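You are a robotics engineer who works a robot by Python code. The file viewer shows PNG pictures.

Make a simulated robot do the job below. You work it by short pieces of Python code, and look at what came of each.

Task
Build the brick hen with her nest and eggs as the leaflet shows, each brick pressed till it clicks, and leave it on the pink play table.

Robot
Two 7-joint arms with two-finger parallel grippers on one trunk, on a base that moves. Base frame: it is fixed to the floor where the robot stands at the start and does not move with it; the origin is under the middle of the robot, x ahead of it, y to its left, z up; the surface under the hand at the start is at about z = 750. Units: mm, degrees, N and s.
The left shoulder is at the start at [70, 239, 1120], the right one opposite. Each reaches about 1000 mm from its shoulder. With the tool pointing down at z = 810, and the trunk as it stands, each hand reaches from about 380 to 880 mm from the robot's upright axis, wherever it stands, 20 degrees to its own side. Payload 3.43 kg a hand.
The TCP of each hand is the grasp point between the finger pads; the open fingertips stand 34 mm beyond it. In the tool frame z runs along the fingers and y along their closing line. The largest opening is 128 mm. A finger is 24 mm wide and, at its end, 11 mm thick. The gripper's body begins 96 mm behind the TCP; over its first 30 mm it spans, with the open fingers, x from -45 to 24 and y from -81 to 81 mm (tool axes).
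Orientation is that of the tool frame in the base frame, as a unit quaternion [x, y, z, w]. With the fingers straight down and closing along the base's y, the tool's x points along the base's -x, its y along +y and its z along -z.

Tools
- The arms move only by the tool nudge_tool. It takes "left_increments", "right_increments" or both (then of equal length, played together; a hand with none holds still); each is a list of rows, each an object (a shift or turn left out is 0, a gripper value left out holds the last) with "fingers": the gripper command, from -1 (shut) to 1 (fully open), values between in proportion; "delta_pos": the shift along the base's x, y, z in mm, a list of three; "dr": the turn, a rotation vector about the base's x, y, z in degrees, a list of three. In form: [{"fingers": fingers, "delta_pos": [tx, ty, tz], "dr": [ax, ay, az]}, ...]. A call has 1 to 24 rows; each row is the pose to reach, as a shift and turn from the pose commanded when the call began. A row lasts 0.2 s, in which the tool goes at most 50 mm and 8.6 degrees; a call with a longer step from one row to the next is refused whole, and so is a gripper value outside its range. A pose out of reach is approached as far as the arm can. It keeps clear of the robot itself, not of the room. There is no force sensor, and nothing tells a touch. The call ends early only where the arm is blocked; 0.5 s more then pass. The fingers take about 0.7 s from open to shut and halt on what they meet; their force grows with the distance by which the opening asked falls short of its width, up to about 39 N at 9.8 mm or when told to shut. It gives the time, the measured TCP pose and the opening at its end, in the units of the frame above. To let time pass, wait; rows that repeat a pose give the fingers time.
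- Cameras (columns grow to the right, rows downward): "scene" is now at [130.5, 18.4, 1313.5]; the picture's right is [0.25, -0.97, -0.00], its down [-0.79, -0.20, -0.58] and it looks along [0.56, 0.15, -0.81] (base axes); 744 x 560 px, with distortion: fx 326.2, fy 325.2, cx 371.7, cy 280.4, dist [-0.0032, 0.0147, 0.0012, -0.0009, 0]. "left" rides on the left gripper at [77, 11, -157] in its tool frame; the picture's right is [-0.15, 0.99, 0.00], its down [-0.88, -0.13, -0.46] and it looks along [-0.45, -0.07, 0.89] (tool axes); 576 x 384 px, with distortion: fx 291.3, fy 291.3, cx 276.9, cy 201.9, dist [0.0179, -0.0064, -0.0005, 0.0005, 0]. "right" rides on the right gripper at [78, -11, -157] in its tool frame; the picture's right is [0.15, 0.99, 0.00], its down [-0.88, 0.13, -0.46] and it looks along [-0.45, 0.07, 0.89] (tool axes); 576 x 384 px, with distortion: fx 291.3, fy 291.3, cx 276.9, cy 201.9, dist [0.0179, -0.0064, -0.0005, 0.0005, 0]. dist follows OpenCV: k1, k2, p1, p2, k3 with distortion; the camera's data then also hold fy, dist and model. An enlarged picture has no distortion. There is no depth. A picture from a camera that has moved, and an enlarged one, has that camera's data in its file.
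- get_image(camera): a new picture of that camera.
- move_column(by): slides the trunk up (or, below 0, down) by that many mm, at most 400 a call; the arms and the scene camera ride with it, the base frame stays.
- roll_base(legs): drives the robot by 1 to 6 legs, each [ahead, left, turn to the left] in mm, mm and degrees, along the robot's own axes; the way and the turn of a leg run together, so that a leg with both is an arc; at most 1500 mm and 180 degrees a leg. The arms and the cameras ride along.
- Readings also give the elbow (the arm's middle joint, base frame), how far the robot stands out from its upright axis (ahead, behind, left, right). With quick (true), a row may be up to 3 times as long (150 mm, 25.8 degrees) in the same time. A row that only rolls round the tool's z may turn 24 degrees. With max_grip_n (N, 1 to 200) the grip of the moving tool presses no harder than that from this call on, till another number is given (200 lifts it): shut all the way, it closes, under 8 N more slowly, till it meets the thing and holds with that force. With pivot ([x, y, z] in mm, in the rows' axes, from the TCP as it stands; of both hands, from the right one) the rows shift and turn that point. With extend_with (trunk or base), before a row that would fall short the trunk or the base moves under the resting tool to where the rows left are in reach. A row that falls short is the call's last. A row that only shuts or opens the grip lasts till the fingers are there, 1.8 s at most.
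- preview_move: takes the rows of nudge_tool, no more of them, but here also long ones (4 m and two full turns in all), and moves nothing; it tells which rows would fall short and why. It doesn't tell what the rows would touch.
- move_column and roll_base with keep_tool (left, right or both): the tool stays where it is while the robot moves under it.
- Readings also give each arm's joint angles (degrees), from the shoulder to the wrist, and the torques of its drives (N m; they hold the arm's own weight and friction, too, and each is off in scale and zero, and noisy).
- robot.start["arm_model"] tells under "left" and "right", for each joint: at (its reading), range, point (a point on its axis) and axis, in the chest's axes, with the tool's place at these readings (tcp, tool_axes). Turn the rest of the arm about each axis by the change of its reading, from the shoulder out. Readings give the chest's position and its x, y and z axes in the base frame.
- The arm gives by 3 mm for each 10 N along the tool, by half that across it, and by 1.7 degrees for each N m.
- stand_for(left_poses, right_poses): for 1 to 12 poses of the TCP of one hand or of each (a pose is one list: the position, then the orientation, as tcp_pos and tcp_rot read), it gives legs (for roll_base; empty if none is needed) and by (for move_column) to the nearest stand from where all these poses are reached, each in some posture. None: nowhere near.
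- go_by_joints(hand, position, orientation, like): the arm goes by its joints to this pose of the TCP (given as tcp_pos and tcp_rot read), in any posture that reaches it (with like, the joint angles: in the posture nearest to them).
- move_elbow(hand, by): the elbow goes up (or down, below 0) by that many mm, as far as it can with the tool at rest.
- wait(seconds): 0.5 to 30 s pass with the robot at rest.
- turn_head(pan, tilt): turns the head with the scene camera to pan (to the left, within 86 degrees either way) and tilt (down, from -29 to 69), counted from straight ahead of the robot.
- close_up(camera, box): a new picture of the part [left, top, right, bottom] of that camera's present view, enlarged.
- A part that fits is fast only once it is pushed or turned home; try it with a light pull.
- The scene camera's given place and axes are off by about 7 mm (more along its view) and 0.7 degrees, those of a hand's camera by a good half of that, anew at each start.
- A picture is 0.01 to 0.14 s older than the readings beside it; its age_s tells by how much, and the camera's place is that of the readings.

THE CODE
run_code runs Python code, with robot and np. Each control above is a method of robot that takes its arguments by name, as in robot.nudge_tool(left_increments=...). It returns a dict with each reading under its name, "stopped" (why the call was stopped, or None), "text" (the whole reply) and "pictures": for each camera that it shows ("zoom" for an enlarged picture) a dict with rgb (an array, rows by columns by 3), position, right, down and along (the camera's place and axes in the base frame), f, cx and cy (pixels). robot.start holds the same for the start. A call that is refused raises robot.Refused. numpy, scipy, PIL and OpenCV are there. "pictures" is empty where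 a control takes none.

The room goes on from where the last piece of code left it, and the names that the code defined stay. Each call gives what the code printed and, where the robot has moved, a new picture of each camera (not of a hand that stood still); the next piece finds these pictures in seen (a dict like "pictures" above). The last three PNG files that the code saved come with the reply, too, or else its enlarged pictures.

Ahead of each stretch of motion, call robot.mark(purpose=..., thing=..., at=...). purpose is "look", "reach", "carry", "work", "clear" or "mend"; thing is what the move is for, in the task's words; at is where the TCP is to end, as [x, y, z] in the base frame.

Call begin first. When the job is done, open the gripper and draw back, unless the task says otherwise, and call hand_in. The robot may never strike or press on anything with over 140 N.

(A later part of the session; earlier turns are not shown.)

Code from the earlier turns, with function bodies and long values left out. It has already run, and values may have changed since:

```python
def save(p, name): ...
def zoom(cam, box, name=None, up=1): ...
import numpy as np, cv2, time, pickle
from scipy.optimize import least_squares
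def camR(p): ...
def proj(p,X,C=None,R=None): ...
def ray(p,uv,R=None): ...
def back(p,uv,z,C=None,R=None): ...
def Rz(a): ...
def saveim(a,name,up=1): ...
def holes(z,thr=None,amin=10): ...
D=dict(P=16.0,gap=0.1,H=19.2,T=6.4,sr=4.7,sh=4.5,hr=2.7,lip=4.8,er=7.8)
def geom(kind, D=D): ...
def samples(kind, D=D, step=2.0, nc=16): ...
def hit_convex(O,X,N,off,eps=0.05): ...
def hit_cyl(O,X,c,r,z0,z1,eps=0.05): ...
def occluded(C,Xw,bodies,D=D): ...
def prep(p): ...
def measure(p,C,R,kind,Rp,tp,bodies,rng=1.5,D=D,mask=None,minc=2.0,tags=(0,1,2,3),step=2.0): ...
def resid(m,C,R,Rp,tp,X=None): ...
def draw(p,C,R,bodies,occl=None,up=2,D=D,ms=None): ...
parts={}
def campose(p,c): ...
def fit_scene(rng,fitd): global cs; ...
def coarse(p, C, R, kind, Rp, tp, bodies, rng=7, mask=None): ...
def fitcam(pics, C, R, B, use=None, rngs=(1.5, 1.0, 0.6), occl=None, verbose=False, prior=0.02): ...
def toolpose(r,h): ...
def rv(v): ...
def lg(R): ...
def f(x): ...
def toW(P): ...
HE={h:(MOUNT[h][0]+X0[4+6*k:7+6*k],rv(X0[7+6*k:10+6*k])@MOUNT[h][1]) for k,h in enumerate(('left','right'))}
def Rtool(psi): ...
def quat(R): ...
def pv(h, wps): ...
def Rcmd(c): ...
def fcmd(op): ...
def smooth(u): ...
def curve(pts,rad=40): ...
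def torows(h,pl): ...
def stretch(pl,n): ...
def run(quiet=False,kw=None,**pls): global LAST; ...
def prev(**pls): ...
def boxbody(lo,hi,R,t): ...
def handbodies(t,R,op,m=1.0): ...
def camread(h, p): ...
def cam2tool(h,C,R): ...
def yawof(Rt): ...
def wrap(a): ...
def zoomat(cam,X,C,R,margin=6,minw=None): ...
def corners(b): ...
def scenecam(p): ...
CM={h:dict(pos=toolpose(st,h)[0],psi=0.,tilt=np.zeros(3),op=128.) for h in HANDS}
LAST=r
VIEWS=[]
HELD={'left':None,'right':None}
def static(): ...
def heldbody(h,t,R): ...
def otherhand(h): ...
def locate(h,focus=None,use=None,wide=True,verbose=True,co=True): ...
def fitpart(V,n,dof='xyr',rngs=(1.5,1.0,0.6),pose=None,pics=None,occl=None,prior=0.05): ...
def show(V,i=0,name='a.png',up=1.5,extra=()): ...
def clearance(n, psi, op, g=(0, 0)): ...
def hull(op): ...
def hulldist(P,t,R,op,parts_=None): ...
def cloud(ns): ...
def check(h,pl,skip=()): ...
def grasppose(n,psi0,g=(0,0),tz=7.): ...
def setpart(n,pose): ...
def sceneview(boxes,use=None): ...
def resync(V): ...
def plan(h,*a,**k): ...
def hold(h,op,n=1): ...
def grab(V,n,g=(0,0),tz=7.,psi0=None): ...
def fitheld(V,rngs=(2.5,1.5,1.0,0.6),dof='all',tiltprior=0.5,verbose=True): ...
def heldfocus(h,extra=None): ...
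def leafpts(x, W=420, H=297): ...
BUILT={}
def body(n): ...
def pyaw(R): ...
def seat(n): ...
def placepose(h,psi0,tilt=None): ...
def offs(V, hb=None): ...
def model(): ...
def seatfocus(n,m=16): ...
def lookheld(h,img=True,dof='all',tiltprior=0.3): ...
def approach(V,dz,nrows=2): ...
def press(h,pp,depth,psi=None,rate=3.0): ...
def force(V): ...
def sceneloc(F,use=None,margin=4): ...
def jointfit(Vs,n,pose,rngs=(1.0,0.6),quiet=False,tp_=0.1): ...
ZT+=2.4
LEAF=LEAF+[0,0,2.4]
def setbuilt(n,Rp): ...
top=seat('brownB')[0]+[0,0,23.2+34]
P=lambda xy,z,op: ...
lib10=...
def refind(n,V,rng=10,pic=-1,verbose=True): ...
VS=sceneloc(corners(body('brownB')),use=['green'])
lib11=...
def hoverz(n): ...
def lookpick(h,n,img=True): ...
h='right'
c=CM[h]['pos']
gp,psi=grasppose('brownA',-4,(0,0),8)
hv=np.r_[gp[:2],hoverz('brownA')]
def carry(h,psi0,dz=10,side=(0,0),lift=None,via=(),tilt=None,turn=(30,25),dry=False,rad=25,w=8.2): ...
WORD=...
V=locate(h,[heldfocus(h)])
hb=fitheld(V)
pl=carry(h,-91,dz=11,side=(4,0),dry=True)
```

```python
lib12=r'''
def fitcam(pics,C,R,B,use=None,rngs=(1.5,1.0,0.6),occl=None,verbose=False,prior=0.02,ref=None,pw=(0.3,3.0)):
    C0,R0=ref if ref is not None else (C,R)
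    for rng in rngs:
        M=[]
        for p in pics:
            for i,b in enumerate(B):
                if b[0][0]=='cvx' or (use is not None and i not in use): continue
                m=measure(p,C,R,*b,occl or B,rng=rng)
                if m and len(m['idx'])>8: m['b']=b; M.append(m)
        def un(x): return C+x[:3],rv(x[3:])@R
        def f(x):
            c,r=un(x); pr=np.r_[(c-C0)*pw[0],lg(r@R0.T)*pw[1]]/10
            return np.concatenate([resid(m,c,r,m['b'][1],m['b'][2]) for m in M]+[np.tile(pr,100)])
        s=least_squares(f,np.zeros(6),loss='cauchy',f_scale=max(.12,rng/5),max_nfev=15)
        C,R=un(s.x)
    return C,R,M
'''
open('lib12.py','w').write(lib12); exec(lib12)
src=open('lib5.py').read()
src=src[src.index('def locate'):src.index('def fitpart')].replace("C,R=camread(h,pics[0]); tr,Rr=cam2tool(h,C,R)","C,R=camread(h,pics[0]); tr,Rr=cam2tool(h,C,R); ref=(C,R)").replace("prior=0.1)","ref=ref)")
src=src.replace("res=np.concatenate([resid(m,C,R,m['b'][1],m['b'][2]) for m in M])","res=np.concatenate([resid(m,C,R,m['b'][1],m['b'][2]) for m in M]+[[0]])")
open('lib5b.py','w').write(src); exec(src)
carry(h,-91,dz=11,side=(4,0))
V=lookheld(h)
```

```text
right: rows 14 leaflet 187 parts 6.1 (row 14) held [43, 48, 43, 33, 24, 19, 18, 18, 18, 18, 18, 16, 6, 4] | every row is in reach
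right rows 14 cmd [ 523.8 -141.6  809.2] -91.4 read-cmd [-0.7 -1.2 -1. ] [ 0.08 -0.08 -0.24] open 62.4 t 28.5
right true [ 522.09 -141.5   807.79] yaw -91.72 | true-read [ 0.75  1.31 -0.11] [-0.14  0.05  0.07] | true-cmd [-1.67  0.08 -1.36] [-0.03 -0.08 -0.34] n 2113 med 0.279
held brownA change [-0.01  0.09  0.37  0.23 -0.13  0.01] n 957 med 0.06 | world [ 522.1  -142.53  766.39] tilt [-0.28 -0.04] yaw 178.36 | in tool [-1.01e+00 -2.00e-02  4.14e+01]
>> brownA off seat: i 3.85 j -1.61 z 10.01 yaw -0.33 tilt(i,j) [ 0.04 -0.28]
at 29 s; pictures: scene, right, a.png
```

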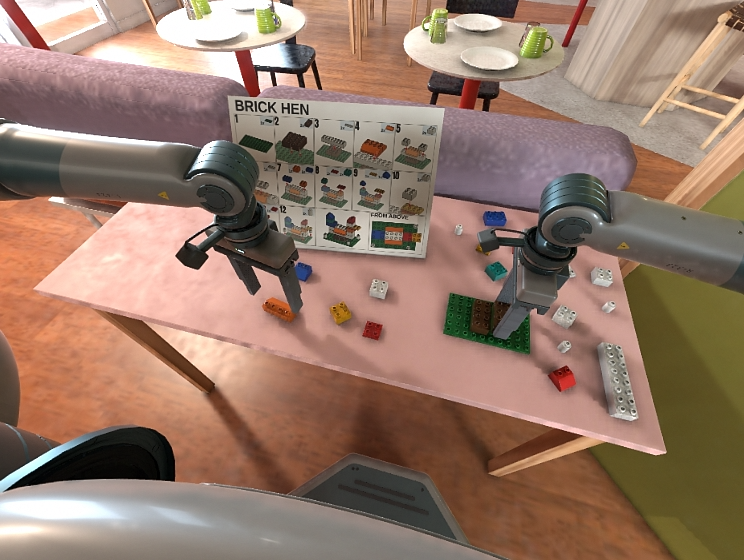

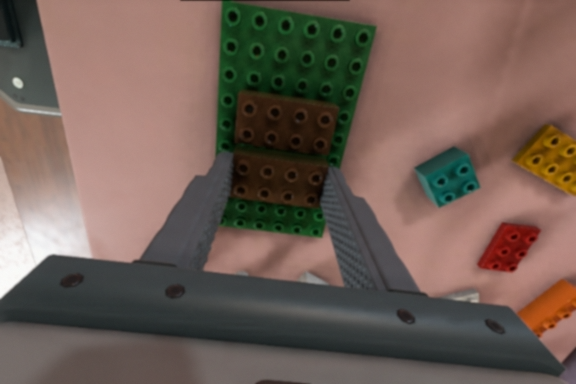

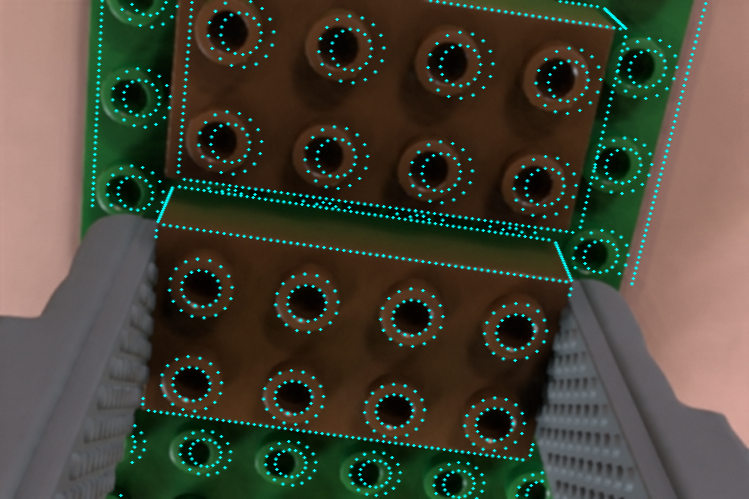

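```python
lib13=r'''
def occ_for(h,C,R,B,op):
    t,Rt=cam2tool(h,C,R); O=B+handbodies(t,Rt,op)+otherhand(h)
    if HELD[h]:
        k,r,p=heldbody(h,t,Rt); O=O+[boxbody([-k[1]*8-1,-k[2]*8-1,-1],[k[1]*8+1,k[2]*8+1,geom(k)['h']+5],r,p)]
    return O
def coarse_set(p,C,R,bs,O,rng=6):
    # common world xy shift of the bodies bs that best matches the picture
    X=[];T=[]
    for k,Rp,tp in bs:
        x,t,g=samples(k,D,2.0); X.append(x@Rp.T+tp); T.append(t@Rp.T)
    X=np.vstack(X);T=np.vstack(T); H,W=p['rgb'].shape[:2]; uv=proj(p,X,C,R); dist=(X-C)@R[:,2]
    ok=(dist>10)&(uv[:,0]>5)&(uv[:,0]<W-5)&(uv[:,1]>5)&(uv[:,1]<H-5); X=X[ok];T=T[ok]
    if len(X)<30: return np.zeros(3),0
    ok=~occluded(C,X,O); X=X[ok];T=T[ok]
    if len(X)<30: return np.zeros(3),0
    if len(X)>1200: ii=np.random.RandomState(0).choice(len(X),1200,False); X=X[ii];T=T[ii]
    sc=p['f']/np.median((X-C)@R[:,2])
    u=proj(p,X,C,R); t=proj(p,X+0.1*T,C,R)-u; t/=np.linalg.norm(t,axis=1)[:,None]+1e-9; n=np.c_[t[:,1],-t[:,0]]
    Jx=proj(p,X+[1,0,0],C,R)-u; Jy=proj(p,X+[0,1,0],C,R)-u
    im=cv2.GaussianBlur(np.sqrt(prep(p)+2),(0,0),max(0.6,0.35*sc)); gx=cv2.Sobel(im,cv2.CV_32F,1,0); gy=cv2.Sobel(im,cv2.CV_32F,0,1)
    sh=np.arange(-rng,rng+.01,0.5); S=np.zeros((len(sh),len(sh)))
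    for a,dx in enumerate(sh):
        q=u[None]+dx*Jx[None]+sh[:,None,None]*Jy[None]; xx=np.clip(np.round(q[...,0]).astype(int),0,W-1); yy=np.clip(np.round(q[...,1]).astype(int),0,H-1)
        S[a]=np.sqrt(np.linalg.norm(gx[yy,xx]*n[None,:,0,None]+gy[yy,xx]*n[None,:,1,None],axis=2)).mean(1)
    a,b=np.unravel_index(S.argmax(),S.shape)
    return np.array([sh[a],sh[b],0]),S.max()/np.median(S)
def solvecam(h,pics,C,R,ref,ns,use,op,cpic=-1,pw=(0.1,3.0),rng=6):
    B=[body(n) for n in ns]; ui=[ns.index(n) for n in use]
    d,sco=coarse_set(pics[cpic],C,R,[B[i] for i in ui],occ_for(h,C,R,B,op),rng)
    if sco>1.15: C=C-d
    C,R,M=fitcam(pics,C,R,B,use=ui,rngs=(1.5,1.2),occl=occ_for(h,C,R,B,op),ref=ref,pw=pw)
    C,R,M=fitcam(pics,C,R,B,use=ui,rngs=(0.9,0.6),occl=occ_for(h,C,R,B,op),ref=ref,pw=pw)
    res=np.concatenate([resid(m,C,R,m['b'][1],m['b'][2]) for m in M]+[[0]])
    return C,R,res,sco
def locate(h,focus=None,use=None,verbose=True,pics=None):
    t,Rt=toolpose(LAST,h); C,R=t+Rt@HE[h][0],Rt@HE[h][1]; op=LAST[h+'_opening']
    if pics is None: pics=[zoomat(h,F,C,R) for F in (focus or [])]+[zoom(h,[40,0,520,320])]
    C,R=camread(h,pics[0]); tr,Rr=cam2tool(h,C,R); ref=(C,R); ns=static()
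    if use is None:
        C,R,res,sco=solvecam(h,pics,C,R,ref,ns,ns,op,rng=4)
    else:
        C,R,res,sco=solvecam(h,pics,C,R,ref,ns,use,op,rng=7,pw=(0.05,1.5))
        loose=[n for n in ns if n not in model()]
        if loose:   # has the plate moved against the loose parts?
            C2,R2,res2,sco2=solvecam(h,pics[-1:],*ref,ref,ns,loose,op,rng=4,pw=(0.2,4.0))
            if len(res2)>250 and np.median(abs(res2))<0.35:
                k,Rg,tg=body('green'); tg2=C2+R2@R.T@(tg-C); dy=pyaw(R2@R.T@Rg)-pyaw(Rg); d=(tg2-tg)*[1,1,0]
                if np.linalg.norm(d)>0.8 or abs(wrap(dy))>0.5:
                    print('plate moved',d[:2].round(2),round(wrap(dy),2))
                    Q=Rz(dy); C=tg+d+Q@(C-tg); R=Q@R; parts['green']['x']+=[d[0],d[1],wrap(dy)]
                    C,R,res,sco=solvecam(h,pics,C,R,ref,ns,use,op,rng=1,pw=(0.05,1.5))
    t,Rt=cam2tool(h,C,R); B=[body(n) for n in ns]
    V=dict(h=h,pics=pics,C=C,R=R,t=t,Rt=Rt,tr=tr,Rr=Rr,op=op,ns=ns,B=B,O=occ_for(h,C,R,B,op),cmd=dict(CM[h]),read=toolpose(LAST,h),med=np.median(abs(res)))
    VIEWS.append(V)
    if verbose: print(h,'true',t.round(2),'yaw',round(yawof(Rt),2),'| -read',(t-tr).round(1),lg(Rt@Rr.T).round(2),'| -cmd',(t-CM[h]['pos']).round(2),lg(Rt@Rcmd(CM[h]).T).round(2),'n',len(res),'med',V['med'].round(3),'co',round(sco,2))
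    return V
'''
open('lib13.py','w').write(lib13); exec(lib13)
t0=time.time(); V=lookheld(h); print(time.time()-t0)
```

```text
right true [ 523.95 -141.71  807.53] yaw -91.75 | -read [ 2.6  1.1 -0.4] [ 0.04 -0.06  0.05] | -cmd [ 0.2  -0.14 -1.63] [ 0.15 -0.19 -0.36] n 2446 med 0.148 co 1.83
held brownA change [ 0.   -0.   -0.01  0.01 -0.02  0.01] n 957 med 0.061 | world [ 524.05 -142.61  766.11] tilt [-0.41 -0.23] yaw 178.35 | in tool [-1.010e+00 -1.000e-02  4.141e+01]
>> brownA off seat: i 3.89 j 0.34 z 9.73 yaw -0.34 tilt(i,j) [ 0.24 -0.41]
5.880934238433838
at 29 s; pictures: a.png
```

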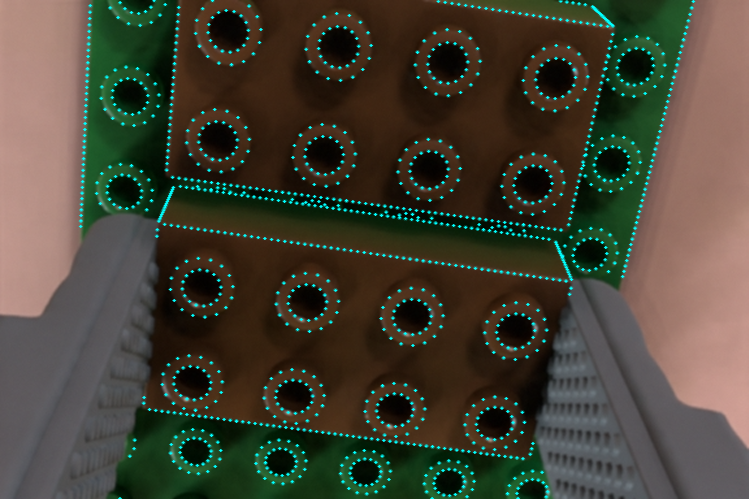

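```python
approach(V,4.8)
V=lookheld(h)
```

```text
right rows 2 cmd [ 523.8 -137.7  802.6] -91.4 read-cmd [-0.1  0.2  0.6] [0.   0.   0.19] open 62.4 t 29.3
plate moved [0.69 0.45] 0.02
right true [ 525.16 -136.96  802.32] yaw -91.29 | -read [ 1.2  1.2 -0.8] [ 0.19 -0.09 -0.01] | -cmd [ 1.32  0.74 -0.27] [ 0.13 -0.13  0.11] n 2286 med 0.166 co 1.18
held brownA change [-0.04  0.11  0.25 -0.61  0.21 -0.11] n 794 med 0.081 | world [ 525.14 -137.86  761.16] tilt [-0.14  0.39] yaw 178.69 | in tool [-1.   -0.09 41.16]
>> brownA off seat: i -0.42 j 0.64 z 4.78 yaw -0.02 tilt(i,j) [-0.39 -0.15]
at 29 s; pictures: scene, right, a.png
```

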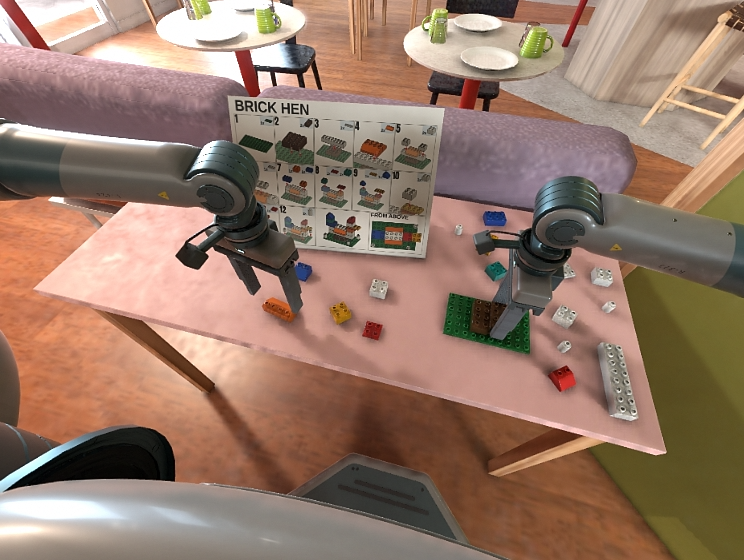

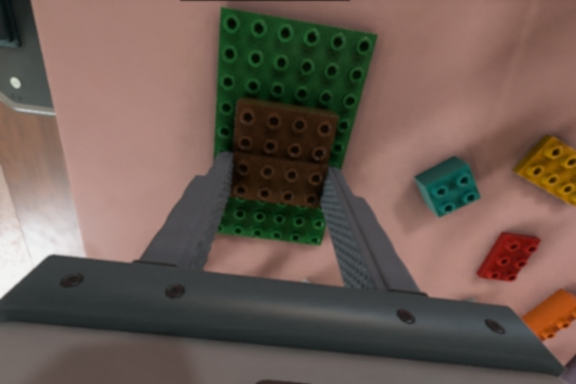

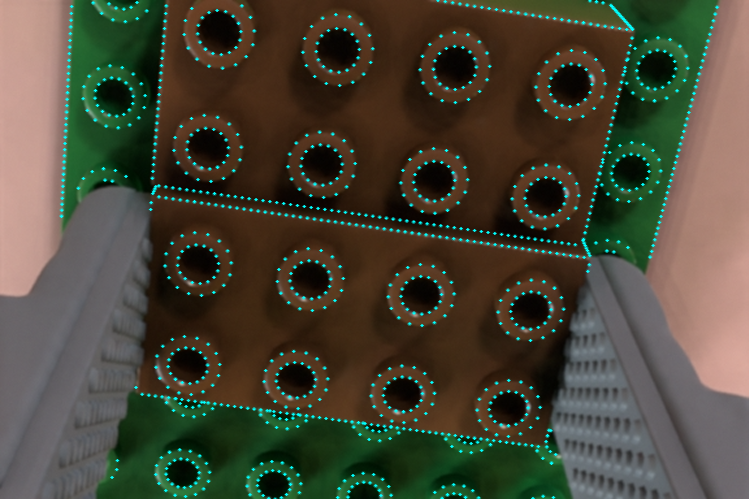

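```python
lib14=r'''
def presshome(V,F,gain=1.0,rate=4.0):
    h=V['h']; resync(V); c=CM[h]; pp,psi=placepose(h,c['psi']); n=HELD[h]['n']
    xy=c['pos'][:2]+gain*(pp[:2]-c['pos'][:2]); z0=c['pos'][2]; z1=pp[2]-0.3*F
    zs=[min(z0,pp[2]+4.6),pp[2]+2.5] if z0>pp[2]+3.5 else []
    a=zs[-1] if zs else z0; m=int(np.ceil((a-z1)/rate)); zs+=list(np.linspace(a,z1,m+1)[1:])
    robot.mark(purpose='work',thing=WORD[n],at=pp.tolist())
    run(**{h:[dict(c,pos=np.r_[xy,z],psi=psi) for z in zs]})
    return verify(h)
def verify(h):
    n=HELD[h]['n']; V=lookheld(h,img=False); force(V); hb=heldbody(h,V['t'],V['Rt'])
    VS=sceneloc(corners(hb)); V['joint']=jointfit([V,VS],n,hb[1:]); V['VS']=VS
    a=draw(V['pics'][1],V['C'],V['R'],V['B']+[hb],V['B']+[hb]+handbodies(V['t'],V['Rt'],V['op'],0),up=1)
    b=cv2.resize(np.asarray(VS['pics'][0]['rgb']).astype(np.uint8),(507,384),interpolation=cv2.INTER_AREA)
    saveim(np.hstack([a,b]),'a.png'); return V
'''
open('lib14.py','w').write(lib14); exec(lib14)
BUILT['brownB']=(BUILT['brownB'][0],BUILT['brownB'][1]+[0,0,0.25])
V=lookheld(h,img=False)
V=presshome(V,50,gain=0.8)
```

```text
right true [ 525.18 -137.05  802.38] yaw -91.29 | -read [ 1.3  1.1 -0.7] [ 0.3  -0.06 -0.02] | -cmd [ 1.34  0.66 -0.21] [ 0.25 -0.1   0.11] n 2282 med 0.161 co 1.86
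held brownA change [-0.01 -0.01 -0.02 -0.01  0.03 -0.03] n 792 med 0.078 | world [ 525.12 -137.88  761.19] tilt [-0.09  0.28] yaw 178.67 | in tool [-1.01 -0.11 41.18]
>> brownA off seat: i -0.40 j 0.62 z 4.81 yaw -0.05 tilt(i,j) [-0.28 -0.09]
right rows 7 cmd [ 524.7 -137.2  782.6] -91.2 read-cmd [-1.5 -0.9 15. ] [-0.08 -0.08  0.03] open 62.4 t 30.9
right true [ 524.54 -137.37  797.85] yaw -91.31 | -read [ 1.4  0.8 -0. ] [ 0.2  -0.04 -0.08] | -cmd [-0.19 -0.16 15.3 ] [ 0.18 -0.16 -0.07] n 2270 med 0.161 co 1.89
held brownA change [ 0.   -0.22 -0.28 -0.04  0.17  0.03] n 776 med 0.056 | world [ 524.5  -138.48  756.39] tilt [0.02 0.4 ] yaw 178.68 | in tool [-1.24 -0.13 41.46]
>> brownA off seat: i 0.22 j 0.01 z 0.01 yaw -0.03 tilt(i,j) [-0.4   0.01]
give 15.30 mm ~ 51 N
== brownA joint: i 0.23 j -0.01 z 0.04 yaw -0.02 tilt(i,j) [-0.55  0.05] n [386, 386, 170, 170] med 0.068
at 31 s; pictures: scene, right, a.png
```

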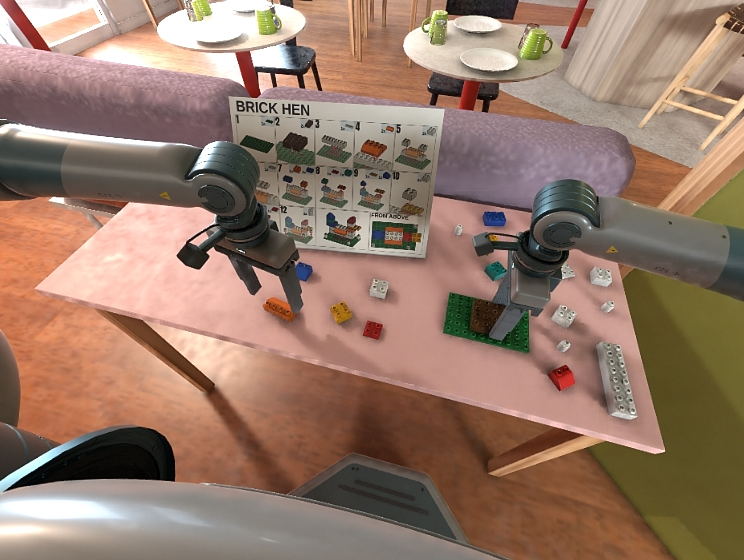

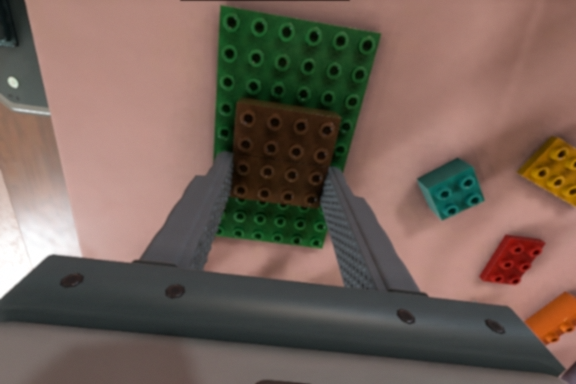

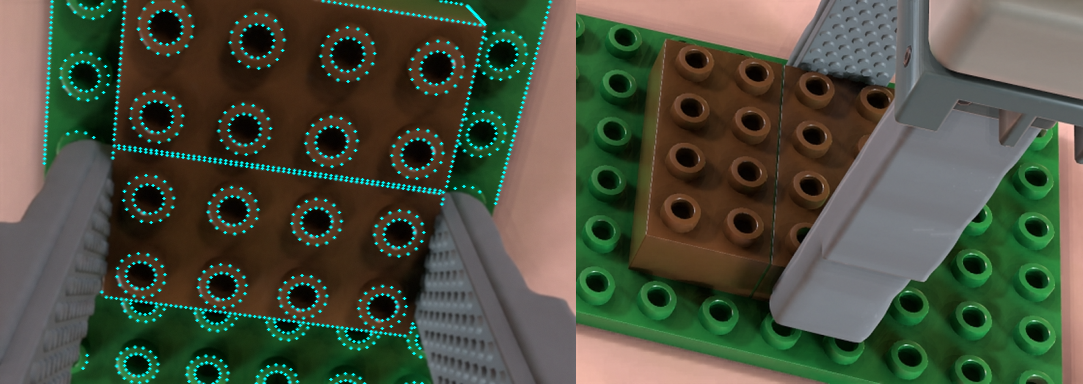

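```python
lib15=r'''
def release(V,op,up=14):
    h=V['h']; n=HELD[h]['n']; c=dict(CM[h]); z0=V['t'][2]; hb=heldbody(h,V['t'],V['Rt'])
    P=lambda z,o: dict(c,pos=np.r_[c['pos'][:2],z],op=o)
    rows=[P((c['pos'][2]+z0)/2,0),P(z0-0.5,0),P(z0-0.5,0),P(z0-0.5,op)]
    robot.mark(purpose='clear',thing=WORD[n],at=[float(c['pos'][0]),float(c['pos'][1]),float(z0+up)])
    run(**{h:rows},quiet=True); setbuilt(n,hb[1]); HELD[h]=None
def modeltop(): return max(body(m)[2][2]+geom(parts[m]['kind'])['h']+4 for m in model())
def reach(h,n,psi0,g=(0,0),tz=8,op=None,via=None,dry=False,turn=(30,15),opn=(30,20),rad=25,also=None,tilt=None,w=8.2):
    c=CM[h]['pos']; gp,psi=grasppose(n,psi0,g,tz); hv=np.r_[gp[:2],hoverz(n)]
    safe=modeltop()+34+18
    wps=([np.r_[c[:2],max(safe,c[2]+35)],np.r_[hv[:2],hv[2]+35]] if via is None else list(via))+[hv]
    pl=plan(h,wps,psi,op=op,rad=rad,turn=turn,opn=opn,tilt=tilt,w=w); check(h,pl)
    print('finger room',clearance(n,psi,op,g),'leaflet at grasp',round(hulldist(LEAF,gp,Rtool(psi),op)))
    if dry: return pl
    robot.mark(purpose='reach',thing=WORD[n],at=gp.tolist()); run(**{h:pl},**(also or {}))
    return lookpick(h,n)
def take(V,n,g=(0,0),tz=8):
    h=V['h']; assert V['ok']
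    grab(V,n,g,tz); V=locate(h,[heldfocus(h)]); hb=fitheld(V); resync(V)
    print('tips over part bottom %.2f'%(HELD[h]['t'][2]-34)); return V
'''
open('lib15.py','w').write(lib15); exec(lib15)
release(V,74)
V=reach('right','long',0,op=48)
```

```text
right: rows 14 leaflet 165 parts 0.0 (row 1) | every row is in reach
finger room (np.float64(31.4), 'rslope') leaflet at grasp 358
right rows 14 cmd [ 460.5 -342.   817.2] 0.4 read-cmd [-1.6 -0.3  2.4] [0.11 0.23 0.09] open 48.4 t 36.2
right true [ 459.52 -341.47  819.31] yaw 0.59 | -read [-0.7 -0.5  0.3] [-0.05  0.11  0.17] | -cmd [-0.95  0.53  2.13] [0.12 0.23 0.22] n 2662 med 0.274 co 1.39
long [-0.01  0.12  0.34] (1780, 0.216)
NOT WHERE EXPECTED
at 36 s; pictures: scene, right, a.png
```

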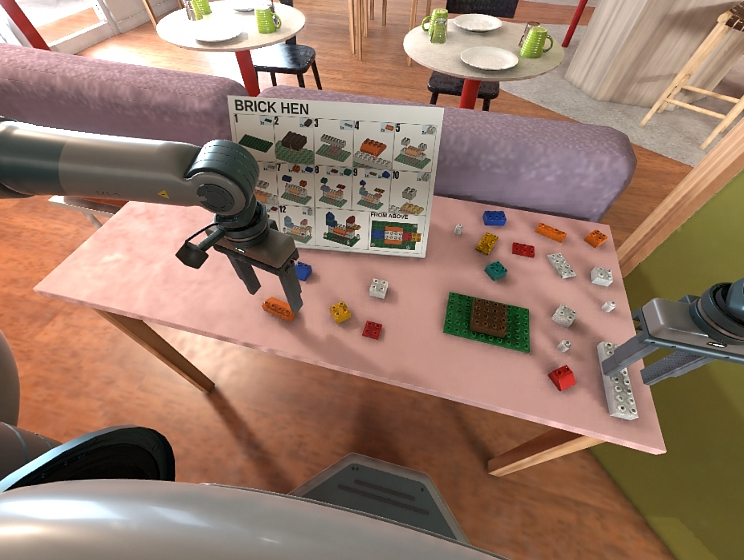

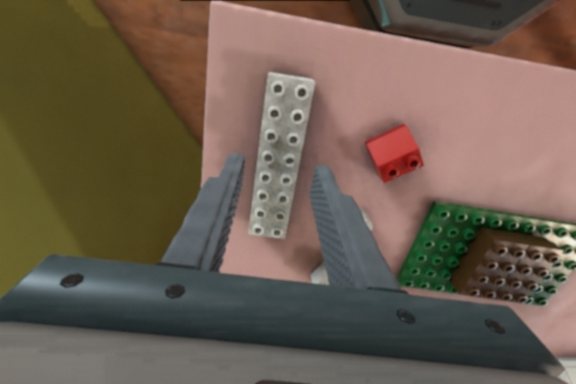

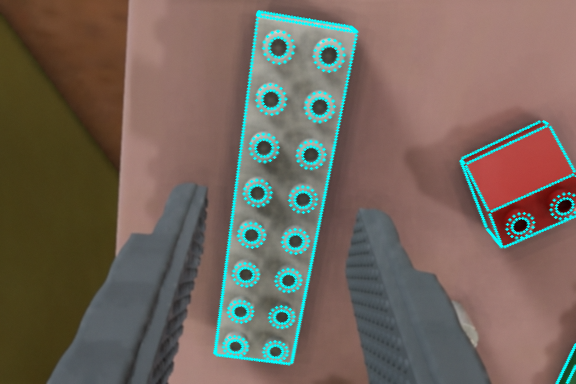

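```python
def scenemap(verbose=True,rng=6):
    VS=sceneview([[420,200,640,365],[440,290,650,440],[250,240,410,360],[425,265,549,358]],use=[n for n in static() if n not in model()])
    refind('green',VS,rng); return VS
VS=scenemap()
VS=sceneloc(np.vstack([corners(body('brownA')),corners(body('brownB'))]),use=['green'])
for n in ('brownA','brownB'):
    pose,dv,q=fitpart(VS,n,dof='z',rngs=(1,0.6)); print(n,'z',(pose[1][2]-seat(n)[0][2]).round(2),q)
V=locate(h,pics=V['pics'],use=None)
pose,dv,q=fitpart(V,'long'); print(dv.round(2),q); setpart('long',pose); V['ok']=True
V=take(V,'long',(0,0),9)
carry(h,-91,dz=9,dry=True)
show(V,0,'a.png',1.0,[heldbody(h,V['t'],V['Rt'])])
```

```text
scene [-0. -0. -0.] [ 0.    0.   -0.01]
refind green [1.2  0.03 0.12] (6156, 0.118) 2.29
brownA z -0.06 (952, 0.075)
brownB z -0.01 (1167, 0.083)
right true [ 459.45 -341.54  819.16] yaw 0.42 | -read [-0.7 -0.5  0.2] [-0.    0.04 -0.  ] | -cmd [-1.02  0.46  1.98] [0.17 0.16 0.05] n 2630 med 0.246 co 1.45
[-0.05  0.08  0.    0.    0.    0.15] (1780, 0.211)
right rows 5 cmd [ 460.4 -341.9  793. ] 0.5 read-cmd [-0.9 -1.4  0.3] [ 0.11  0.23 -0.07] open 29.9 t 38.0
right true [ 459.88 -342.48  792.62] yaw 0.35 | -read [ 1.2  0.2 -0.3] [ 0.03  0.03 -0.06] | -cmd [-0.54 -0.57 -0.36] [ 0.18  0.36 -0.17] n 902 med 0.218 co 1.4
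held long change [ 0.23 -0.02  1.03  0.35 -0.09  0.15] n 786 med 0.116 | world [ 459.86 -342.3   750.65] tilt [ 0.27 -0.53] yaw 0.5 | in tool [-2.300e-01  4.000e-02  4.197e+01]
tips over part bottom 7.97
right: rows 15 leaflet 176 parts 12.7 (row 15) held [53, 56, 40, 28, 27, 28, 28, 29, 30, 24, 24, 25, 26, 17, 5] | every row is in reach
at 38 s; pictures: scene, right, a.png
```

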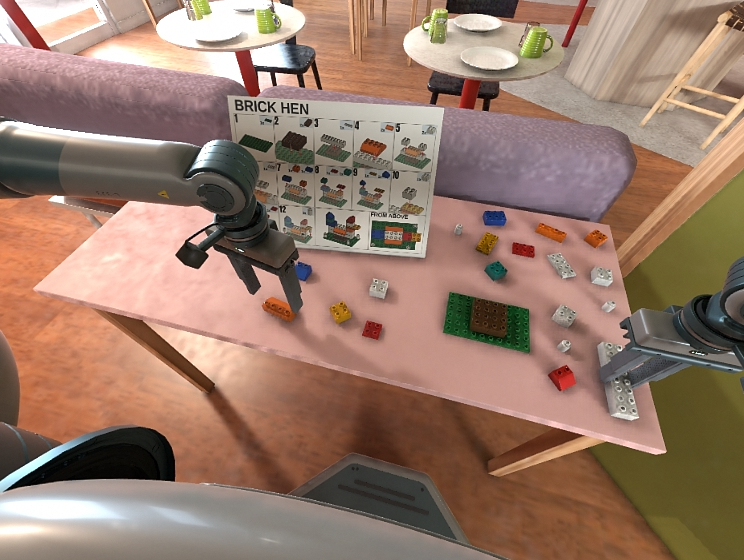

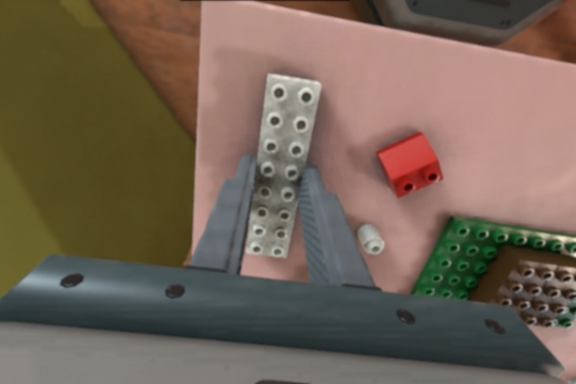

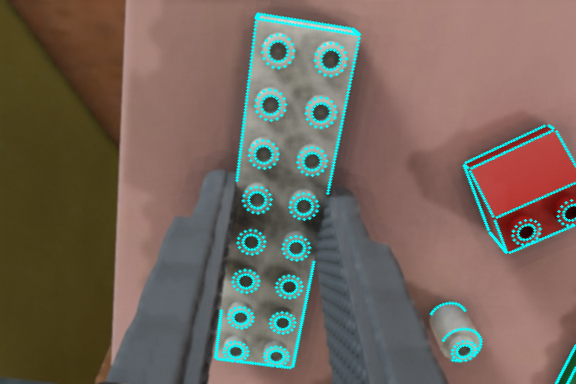

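```python
BUILT['brownB']=(BUILT['brownB'][0],BUILT['brownB'][1]-[0,0,0.25])
lib16=r'''
_DX={}
def dX(kind,step):
    if (kind,step) not in _DX:
        X0=samples(kind,D,step)[0]
        _DX[kind,step]=np.stack([samples(kind,dict(D,gap=D['gap']-1,er=D['er']+1),step)[0]-X0,samples(kind,dict(D,sr=D['sr']+1),step)[0]-X0,samples(kind,dict(D,hr=D['hr']+1),step)[0]-X0],-1)
    return _DX[kind,step]
def residn(m,C,R,Rp,tp,e): return resid(m,C,R,Rp,tp,m['X']+dX(m['kind'],m['step'])[m['idx']]@e)
def fitheld(V,rngs=(2.5,1.5,1.0,0.6),tiltprior=0.5,verbose=True):
    h=V['h']; v=HELD[h]; k,R0,t0=heldbody(h,V['t'],V['Rt']); C,R=V['C'],V['R']
    O=V['B']+handbodies(V['t'],V['Rt'],V['op'],1.2)
    pw=np.array([.05,.05,.3,tiltprior,tiltprior,.05 if k[0]!='round' else 1,1.5,1.5,1.5]); x=np.zeros(9); c0=np.array([0,0,geom(k)['h']/2])
    def un(x):
        Rp=rv(x[3:6])@R0; return Rp,t0+R0@c0+x[:3]-Rp@c0
    for rng in rngs:
        Rp,tp=un(x); w=pw*np.r_[np.ones(6),np.ones(3)*(1 if rng<1.2 else 20)]
        M=[measure(p,C,R,k,Rp,tp,O+[(k,Rp,tp)],rng=rng,step=1.0) for p in V['pics'][:V.get('nf',1)]]; M=[m for m in M if m and len(m['idx'])]
        s=least_squares(lambda x:np.concatenate([residn(m,C,R,*un(x),x[6:]) for m in M]+[np.tile(x*w/4,16)]),x,loss='cauchy',f_scale=max(.12,rng/5)); x=s.x
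    Rp,tp=un(x); v['R']=V['Rt'].T@Rp; v['t']=(tp-V['t'])@V['Rt']
    if verbose: print('held',v['n'],'chg',x.round(2),'n',len(s.fun)-144,'med',np.median(abs(s.fun[:-144])).round(3),'| z',(tp[2]-ZT).round(2),'tilt',np.degrees(Rp[:2,2]).round(2),'| in tool',v['t'].round(2))
    return k,Rp,tp
def jointfit(Vs,n,pose,rngs=(1.0,0.6),quiet=False,tp_=0.2):
    k=parts[n]['kind']; R0,t0=pose; x=np.zeros(6+3*len(Vs)); pw=np.r_[.05,.05,.05,tp_,tp_,.05,np.ones(3*len(Vs))*1.5]
    un=lambda x:(rv(x[3:6])@R0,t0+x[:3])
    for rng in rngs:
        M=[]
        for iv,V in enumerate(Vs):
            O=[b for b,m in zip(V['B'],V['ns']) if m!=n]+[b for b in V['O'] if b[0][0]=='cvx' and np.linalg.norm(b[2]-t0)>8]
            for p in V['pics'][:V.get('nf',1)]:
                m=measure(p,V['C'],V['R'],k,*un(x),O+[(k,)+un(x)],rng=rng,step=1.0)
                if m and len(m['idx']): M.append((m,V['C'],V['R'],iv))
        s=least_squares(lambda x:np.concatenate([residn(m,C,R,*un(x),x[6+3*iv:9+3*iv]) for m,C,R,iv in M]+[np.tile(x*pw/4,16)]),x,loss='cauchy',f_scale=max(.12,rng/5)); x=s.x
    Rp,tp=un(x); pos,yaw,sym=seat(n); Rg=body('green')[1]; d=(tp-pos)@Rg; dy=(pyaw(Rp)-yaw+sym/2)%sym-sym/2; tl=np.degrees(Rp[:,2]@Rg)[:2]
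    if not quiet: print('== %s joint: i %.2f j %.2f z %.2f yaw %.2f tilt(i,j) %s n %s'%(n,*d,dy,tl.round(2),[len(m[0]['idx']) for m in M]))
    return (Rp,tp),d,dy,tl
'''
open('lib16.py','w').write(lib16); exec(lib16)
src=open('lib11.py').read().replace('q[1]<0.2','q[1]<0.25'); open('lib11.py','w').write(src); exec(src)
fitheld(V)
carry(h,-91,dz=9)
V=lookheld(h)
```

```text
held long chg [ 0.16  0.02 -0.44  0.1  -0.22 -0.09  0.16 -0.01 -0.11] n 777 med 0.082 | z 0.24 tilt [ 0.06 -0.63] | in tool [-0.44  0.08 42.41]
right: rows 15 leaflet 176 parts 13.4 (row 15) held [52, 55, 40, 28, 27, 27, 28, 29, 30, 24, 24, 25, 26, 17, 5] | every row is in reach
right rows 15 cmd [ 526.  -121.8  827. ] -91.2 read-cmd [0.7 0.2 0.8] [-0.16 -0.16  0.26] open 29.9 t 41.6
right true [ 527.24 -120.6   827.84] yaw -91.17 | -read [ 1.6  1.3 -0.5] [ 0.02  0.01 -0.  ] | -cmd [1.25 1.2  0.85] [ 0.04 -0.31  0.06] n 2407 med 0.18 co 1.65
held long chg [-0.1   0.01  0.15  0.14  0.17 -0.07  0.25 -0.03 -0.1 ] n 1557 med 0.082 | z 35.6 tilt [-0.57  0.13] | in tool [-0.4  -0.05 42.26]
>> long off seat: i -1.29 j 1.33 z 10.00 yaw -0.01 tilt(i,j) [-0.12 -0.57]
at 42 s; pictures: scene, right, a.png
```

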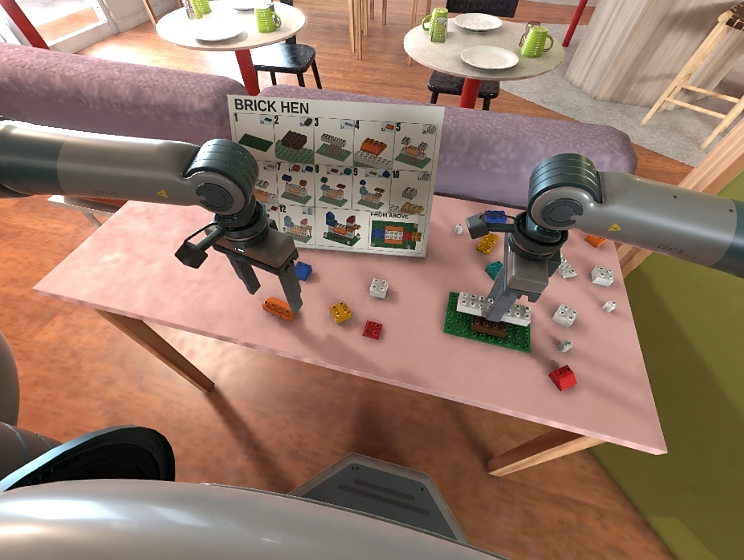

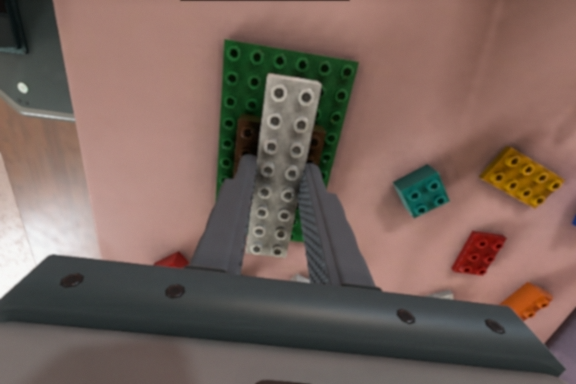

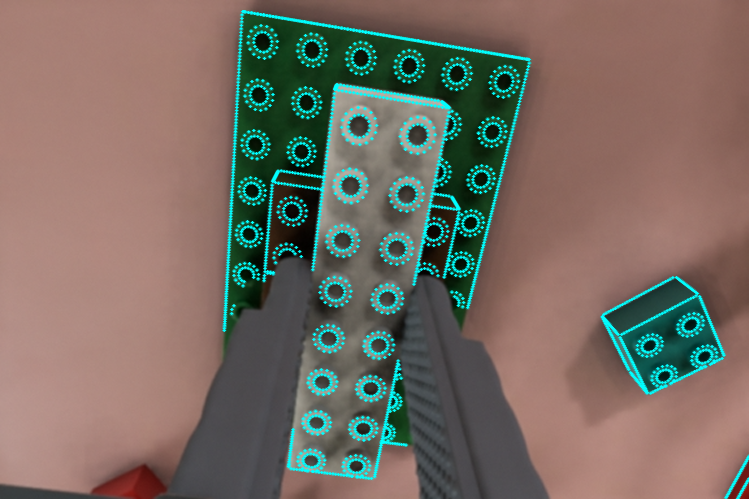

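```python
def seatit(V,F,tol=0.9,gain=0.8):
    h=V['h']; approach(V,4.9); V=lookheld(h,img=False); d,dy=V['off']
    if max(abs(d[:2]))>tol or abs(dy)>1.0 or d[2]<3.6: 
        print('not aligned, no press'); show(V,1,'a.png',1.2,[heldbody(h,V['t'],V['Rt'])]); return V
    return presshome(V,F,gain)
V=seatit(V,50)
```

```text
right rows 2 cmd [ 526.1 -121.8  822.7] -91.2 read-cmd [-1.  -1.6  0.5] [-0.33 -0.16  0.19] open 29.9 t 42.8
right true [ 525.97 -121.75  821.82] yaw -91.2 | -read [ 1.6  1.  -0.3] [ 0.14 -0.07 -0.12] | -cmd [-0.15  0.08 -0.92] [ 0.03 -0.3  -0.04] n 2502 med 0.164 co 1.69
held long chg [-0.01  0.01 -0.02 -0.04 -0.04 -0.01  0.26 -0.03 -0.1 ] n 1562 med 0.077 | z 29.56 tilt [-0.6   0.18] | in tool [-0.4  -0.06 42.27]
>> long off seat: i -0.11 j 0.07 z 3.96 yaw -0.05 tilt(i,j) [-0.16 -0.61]
right rows 7 cmd [ 526.1 -121.8  802.9] -91.2 read-cmd [-2.3 -1.8 14.6] [-0.25 -0.4   0.1 ] open 30.0 t 44.5
right true [ 525.94 -121.78  818.09] yaw -91.23 | -read [1.3 2.2 0.6] [ 0.22 -0.07 -0.17] | -cmd [-0.15  0.03 15.23] [ 0.04 -0.41 -0.08] n 2477 med 0.171 co 1.69
held long chg [-0.01 -0.    0.05  0.11  0.17  0.02  0.26 -0.03 -0.1 ] n 1556 med 0.081 | z 25.88 tilt [-0.55  0.06] | in tool [-0.39 -0.09 42.23]
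>> long off seat: i -0.09 j 0.08 z 0.28 yaw -0.06 tilt(i,j) [-0.05 -0.55]
give 15.23 mm ~ 51 N
== long joint: i -0.02 j -0.06 z 0.14 yaw -0.07 tilt(i,j) [-0.27 -0.14] n [787, 785, 619, 620]
at 44 s; pictures: scene, right, a.png
```

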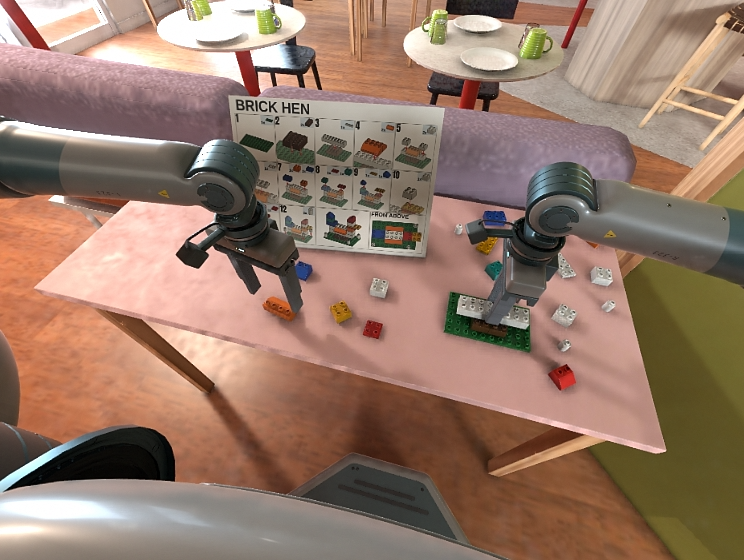

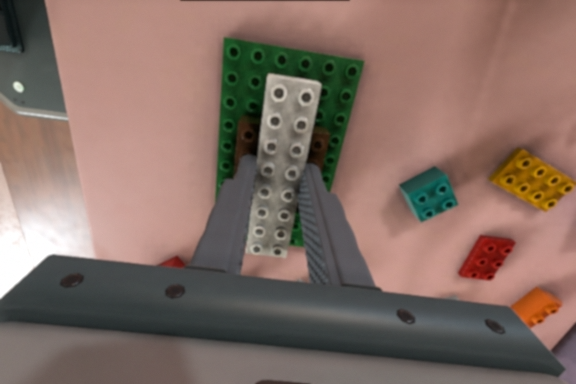

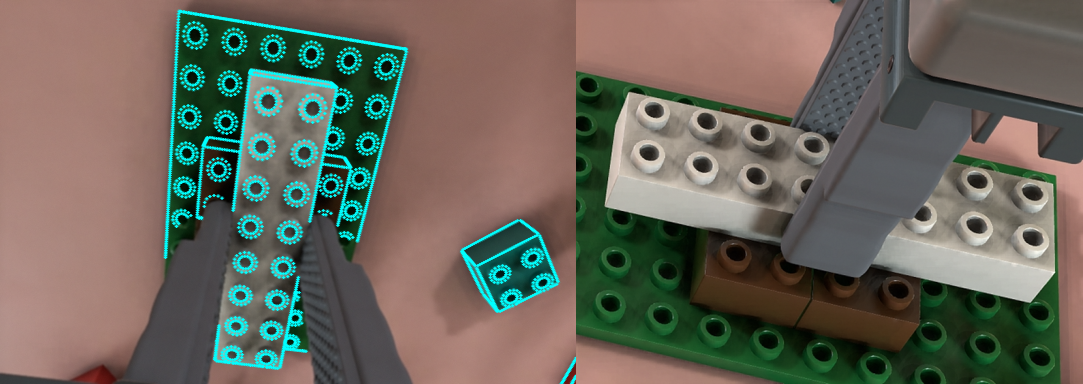

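```python
release(V,44)
VR=reach('right','wingR',-21,g=(-2.5,0),op=80)
VL=lookpick('left','wingL')
VL=take(VL,'wingL',(-5,0),8)
pl=carry('left',-1,dz=9,dry=True)
show(VL,0,'a.png',1.0,[heldbody('left',VL['t'],VL['Rt'])])
```

```text
right: rows 13 leaflet 162 parts 0.0 (row 1) | every row is in reach
finger room (np.float64(24.0), 'orange') leaflet at grasp 218
right rows 13 cmd [ 808.9 -260.6  817.2] -21.4 read-cmd [-1.5 -1.5  0.5] [0.02 0.11 0.12] open 80.3 t 48.7
right true [ 808.72 -261.69  817.47] yaw -21.39 | -read [ 0.7 -0.2 -0.3] [ 0.02 -0.02 -0.08] | -cmd [-0.17 -1.09  0.29] [0.14 0.13 0.05] n 1978 med 0.167 co 1.61
wingR [ 0.03 -0.04  0.03] (954, 0.088)
left true [447.69 280.02 828.92] yaw -11.28 | -read [2.1 2.3 0.1] [ 0.19 -0.17  0.11] | -cmd [-0.17  0.19  0.35] [-0.27  0.09  0.04] n 917 med 0.171 co 1.5
wingL [ 0.   -0.01 -0.07] (947, 0.115)
left rows 6 cmd [445.9 280.2 792. ] -11.4 read-cmd [-2.  -0.8  2.3] [-0.22  0.14  0.25] open 62.1 t 50.9
left true [444.52 279.92 792.5 ] yaw -11.19 | -read [1.9 0.8 0.1] [ 0.02 -0.02  0.03] | -cmd [-1.38 -0.29  0.52] [-0.39  0.26  0.2 ] n 321 med 0.394 co 1.39
held wingL chg [ 2.03 -0.5  -0.59  0.27 -0.22 -0.12  0.03 -0.04 -0.02] n 389 med 0.055 | z -0.08 tilt [0.04 0.11] | in tool [-7.120e+00 -4.000e-02  4.258e+01]
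tips over part bottom 8.58
left: rows 14 leaflet 156 parts 13.6 (row 14) held [61, 68, 59, 45, 46, 47, 52, 51, 46, 25, 26, 26, 17, 5] | every row is in reach
at 51 s; pictures: scene, right, left, a.png
```

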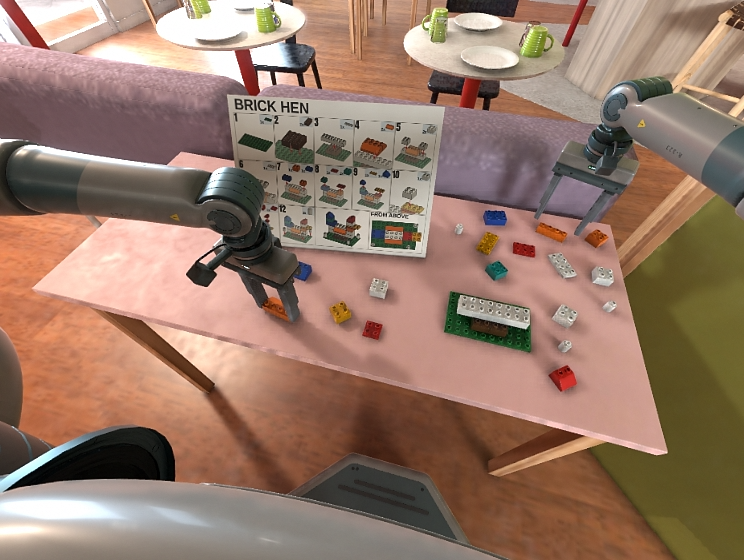

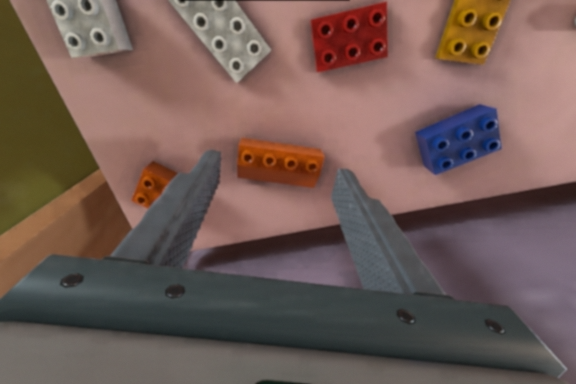

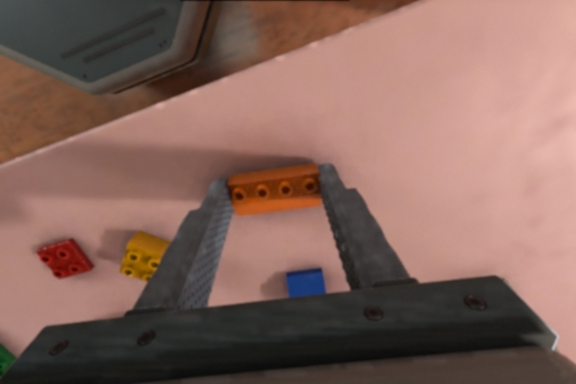

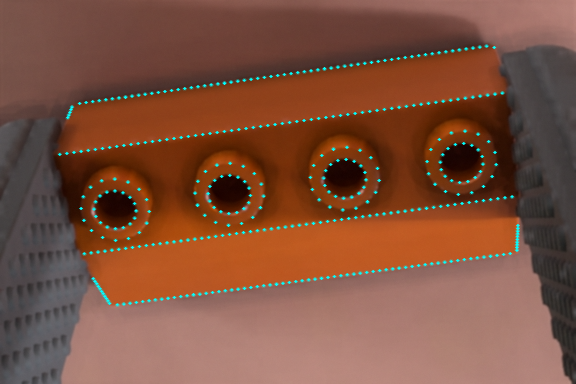

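```python
carry('left',-1,dz=9)
V=lookheld('left')
```

```text
left: rows 14 leaflet 156 parts 13.6 (row 14) held [61, 68, 59, 45, 46, 47, 52, 51, 46, 25, 26, 26, 17, 5] | every row is in reach
left rows 14 cmd [ 534.9 -122.4  846.4] -1.0 read-cmd [-0.3  0.1 -1.3] [ 0.   0.  -0.1] open 62.1 t 54.9
plate moved [ 1.82 -0.69] 0.12
left true [ 534.65 -122.44  844.95] yaw -1.29 | -read [0.6 1.  1.5] [ 0.16 -0.41  0.03] | -cmd [-0.28 -0.05 -1.41] [ 0.06 -0.19 -0.25] n 2184 med 0.25 co 1.09
held wingL chg [ 0.07 -0.03 -0.23  0.07  0.17  0.03  0.08 -0.05  0.  ] n 782 med 0.053 | z 52.18 tilt [-0.19 -0.45] | in tool [-7.16 -0.06 42.82]
>> wingL off seat: i -0.57 j -1.93 z 7.38 yaw -0.33 tilt(i,j) [ 0.45 -0.19]
at 55 s; pictures: scene, left, a.png
```

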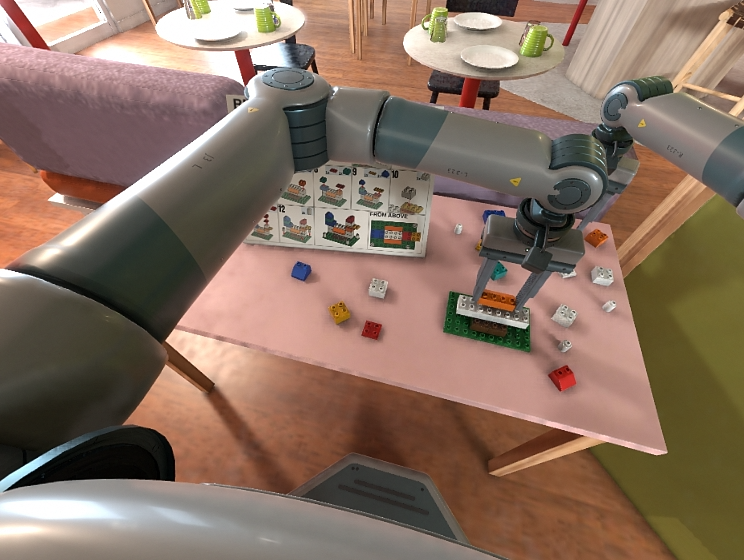

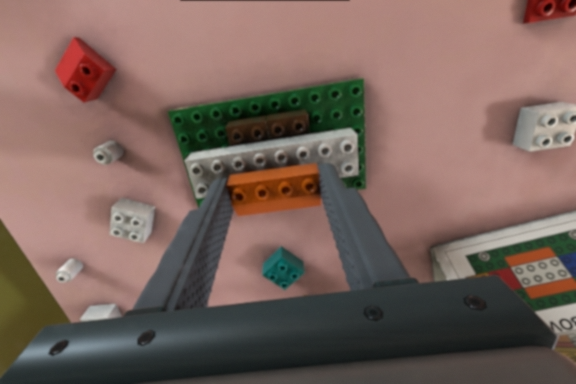

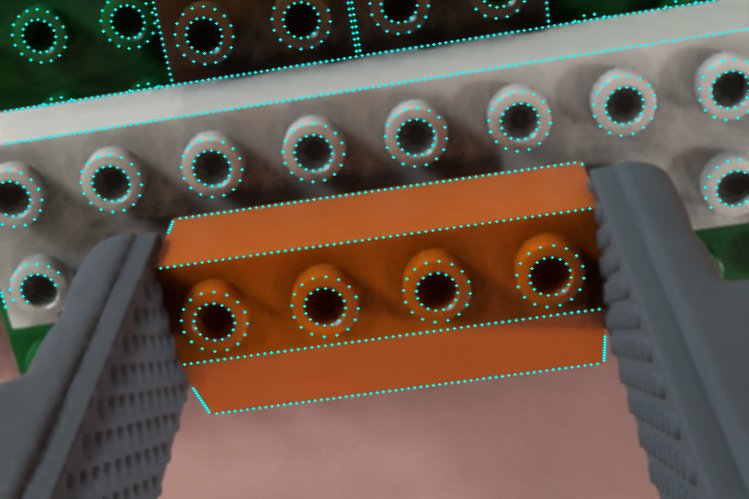

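```python
V=seatit(V,33)
```

```text
left rows 2 cmd [ 536.7 -123.   842.5] -1.0 read-cmd [-0.3  0.   0.2] [ 0.    0.11 -0.19] open 62.1 t 55.6
left true [ 535.89 -122.24  842.04] yaw -1.29 | -read [0.5 0.6 0.4] [ 0.18 -0.31 -0.02] | -cmd [-0.82  0.8  -0.46] [ 0.01 -0.19 -0.33] n 2148 med 0.238 co 1.56
held wingL chg [ 0.03 -0.01 -0.02 -0.    0.02 -0.    0.08 -0.05  0.  ] n 779 med 0.052 | z 49.25 tilt [-0.17 -0.39] | in tool [-7.19 -0.07 42.83]
>> wingL off seat: i -0.74 j -0.67 z 4.45 yaw -0.34 tilt(i,j) [ 0.39 -0.16]
left rows 6 cmd [ 536.5 -122.9  827.7] -1.0 read-cmd [ 0.1 -0.2  9.1] [-0.34  0.    0.27] open 62.1 t 57.1
left true [ 536.83 -122.74  837.06] yaw -0.88 | -read [1.6 0.  0.7] [ 0.05 -0.39 -0.04] | -cmd [0.3  0.13 9.35] [-0.4  -0.19  0.07] n 2097 med 0.226 co 1.59
held wingL chg [ 0.06  0.    0.15  0.02 -0.35  0.04 -0.01 -0.04 -0.01] n 658 med 0.032 | z 44.42 tilt [-0.52  0.  ] | in tool [-7.3  -0.06 42.68]
>> wingL off seat: i -0.01 j 0.40 z -0.38 yaw 0.11 tilt(i,j) [ 0.01 -0.52]
give 9.35 mm ~ 31 N
== wingL joint: i -0.04 j 0.21 z 0.05 yaw 0.13 tilt(i,j) [ 0.04 -0.55] n [330, 330, 289, 290]
at 57 s; pictures: scene, left, a.png
```

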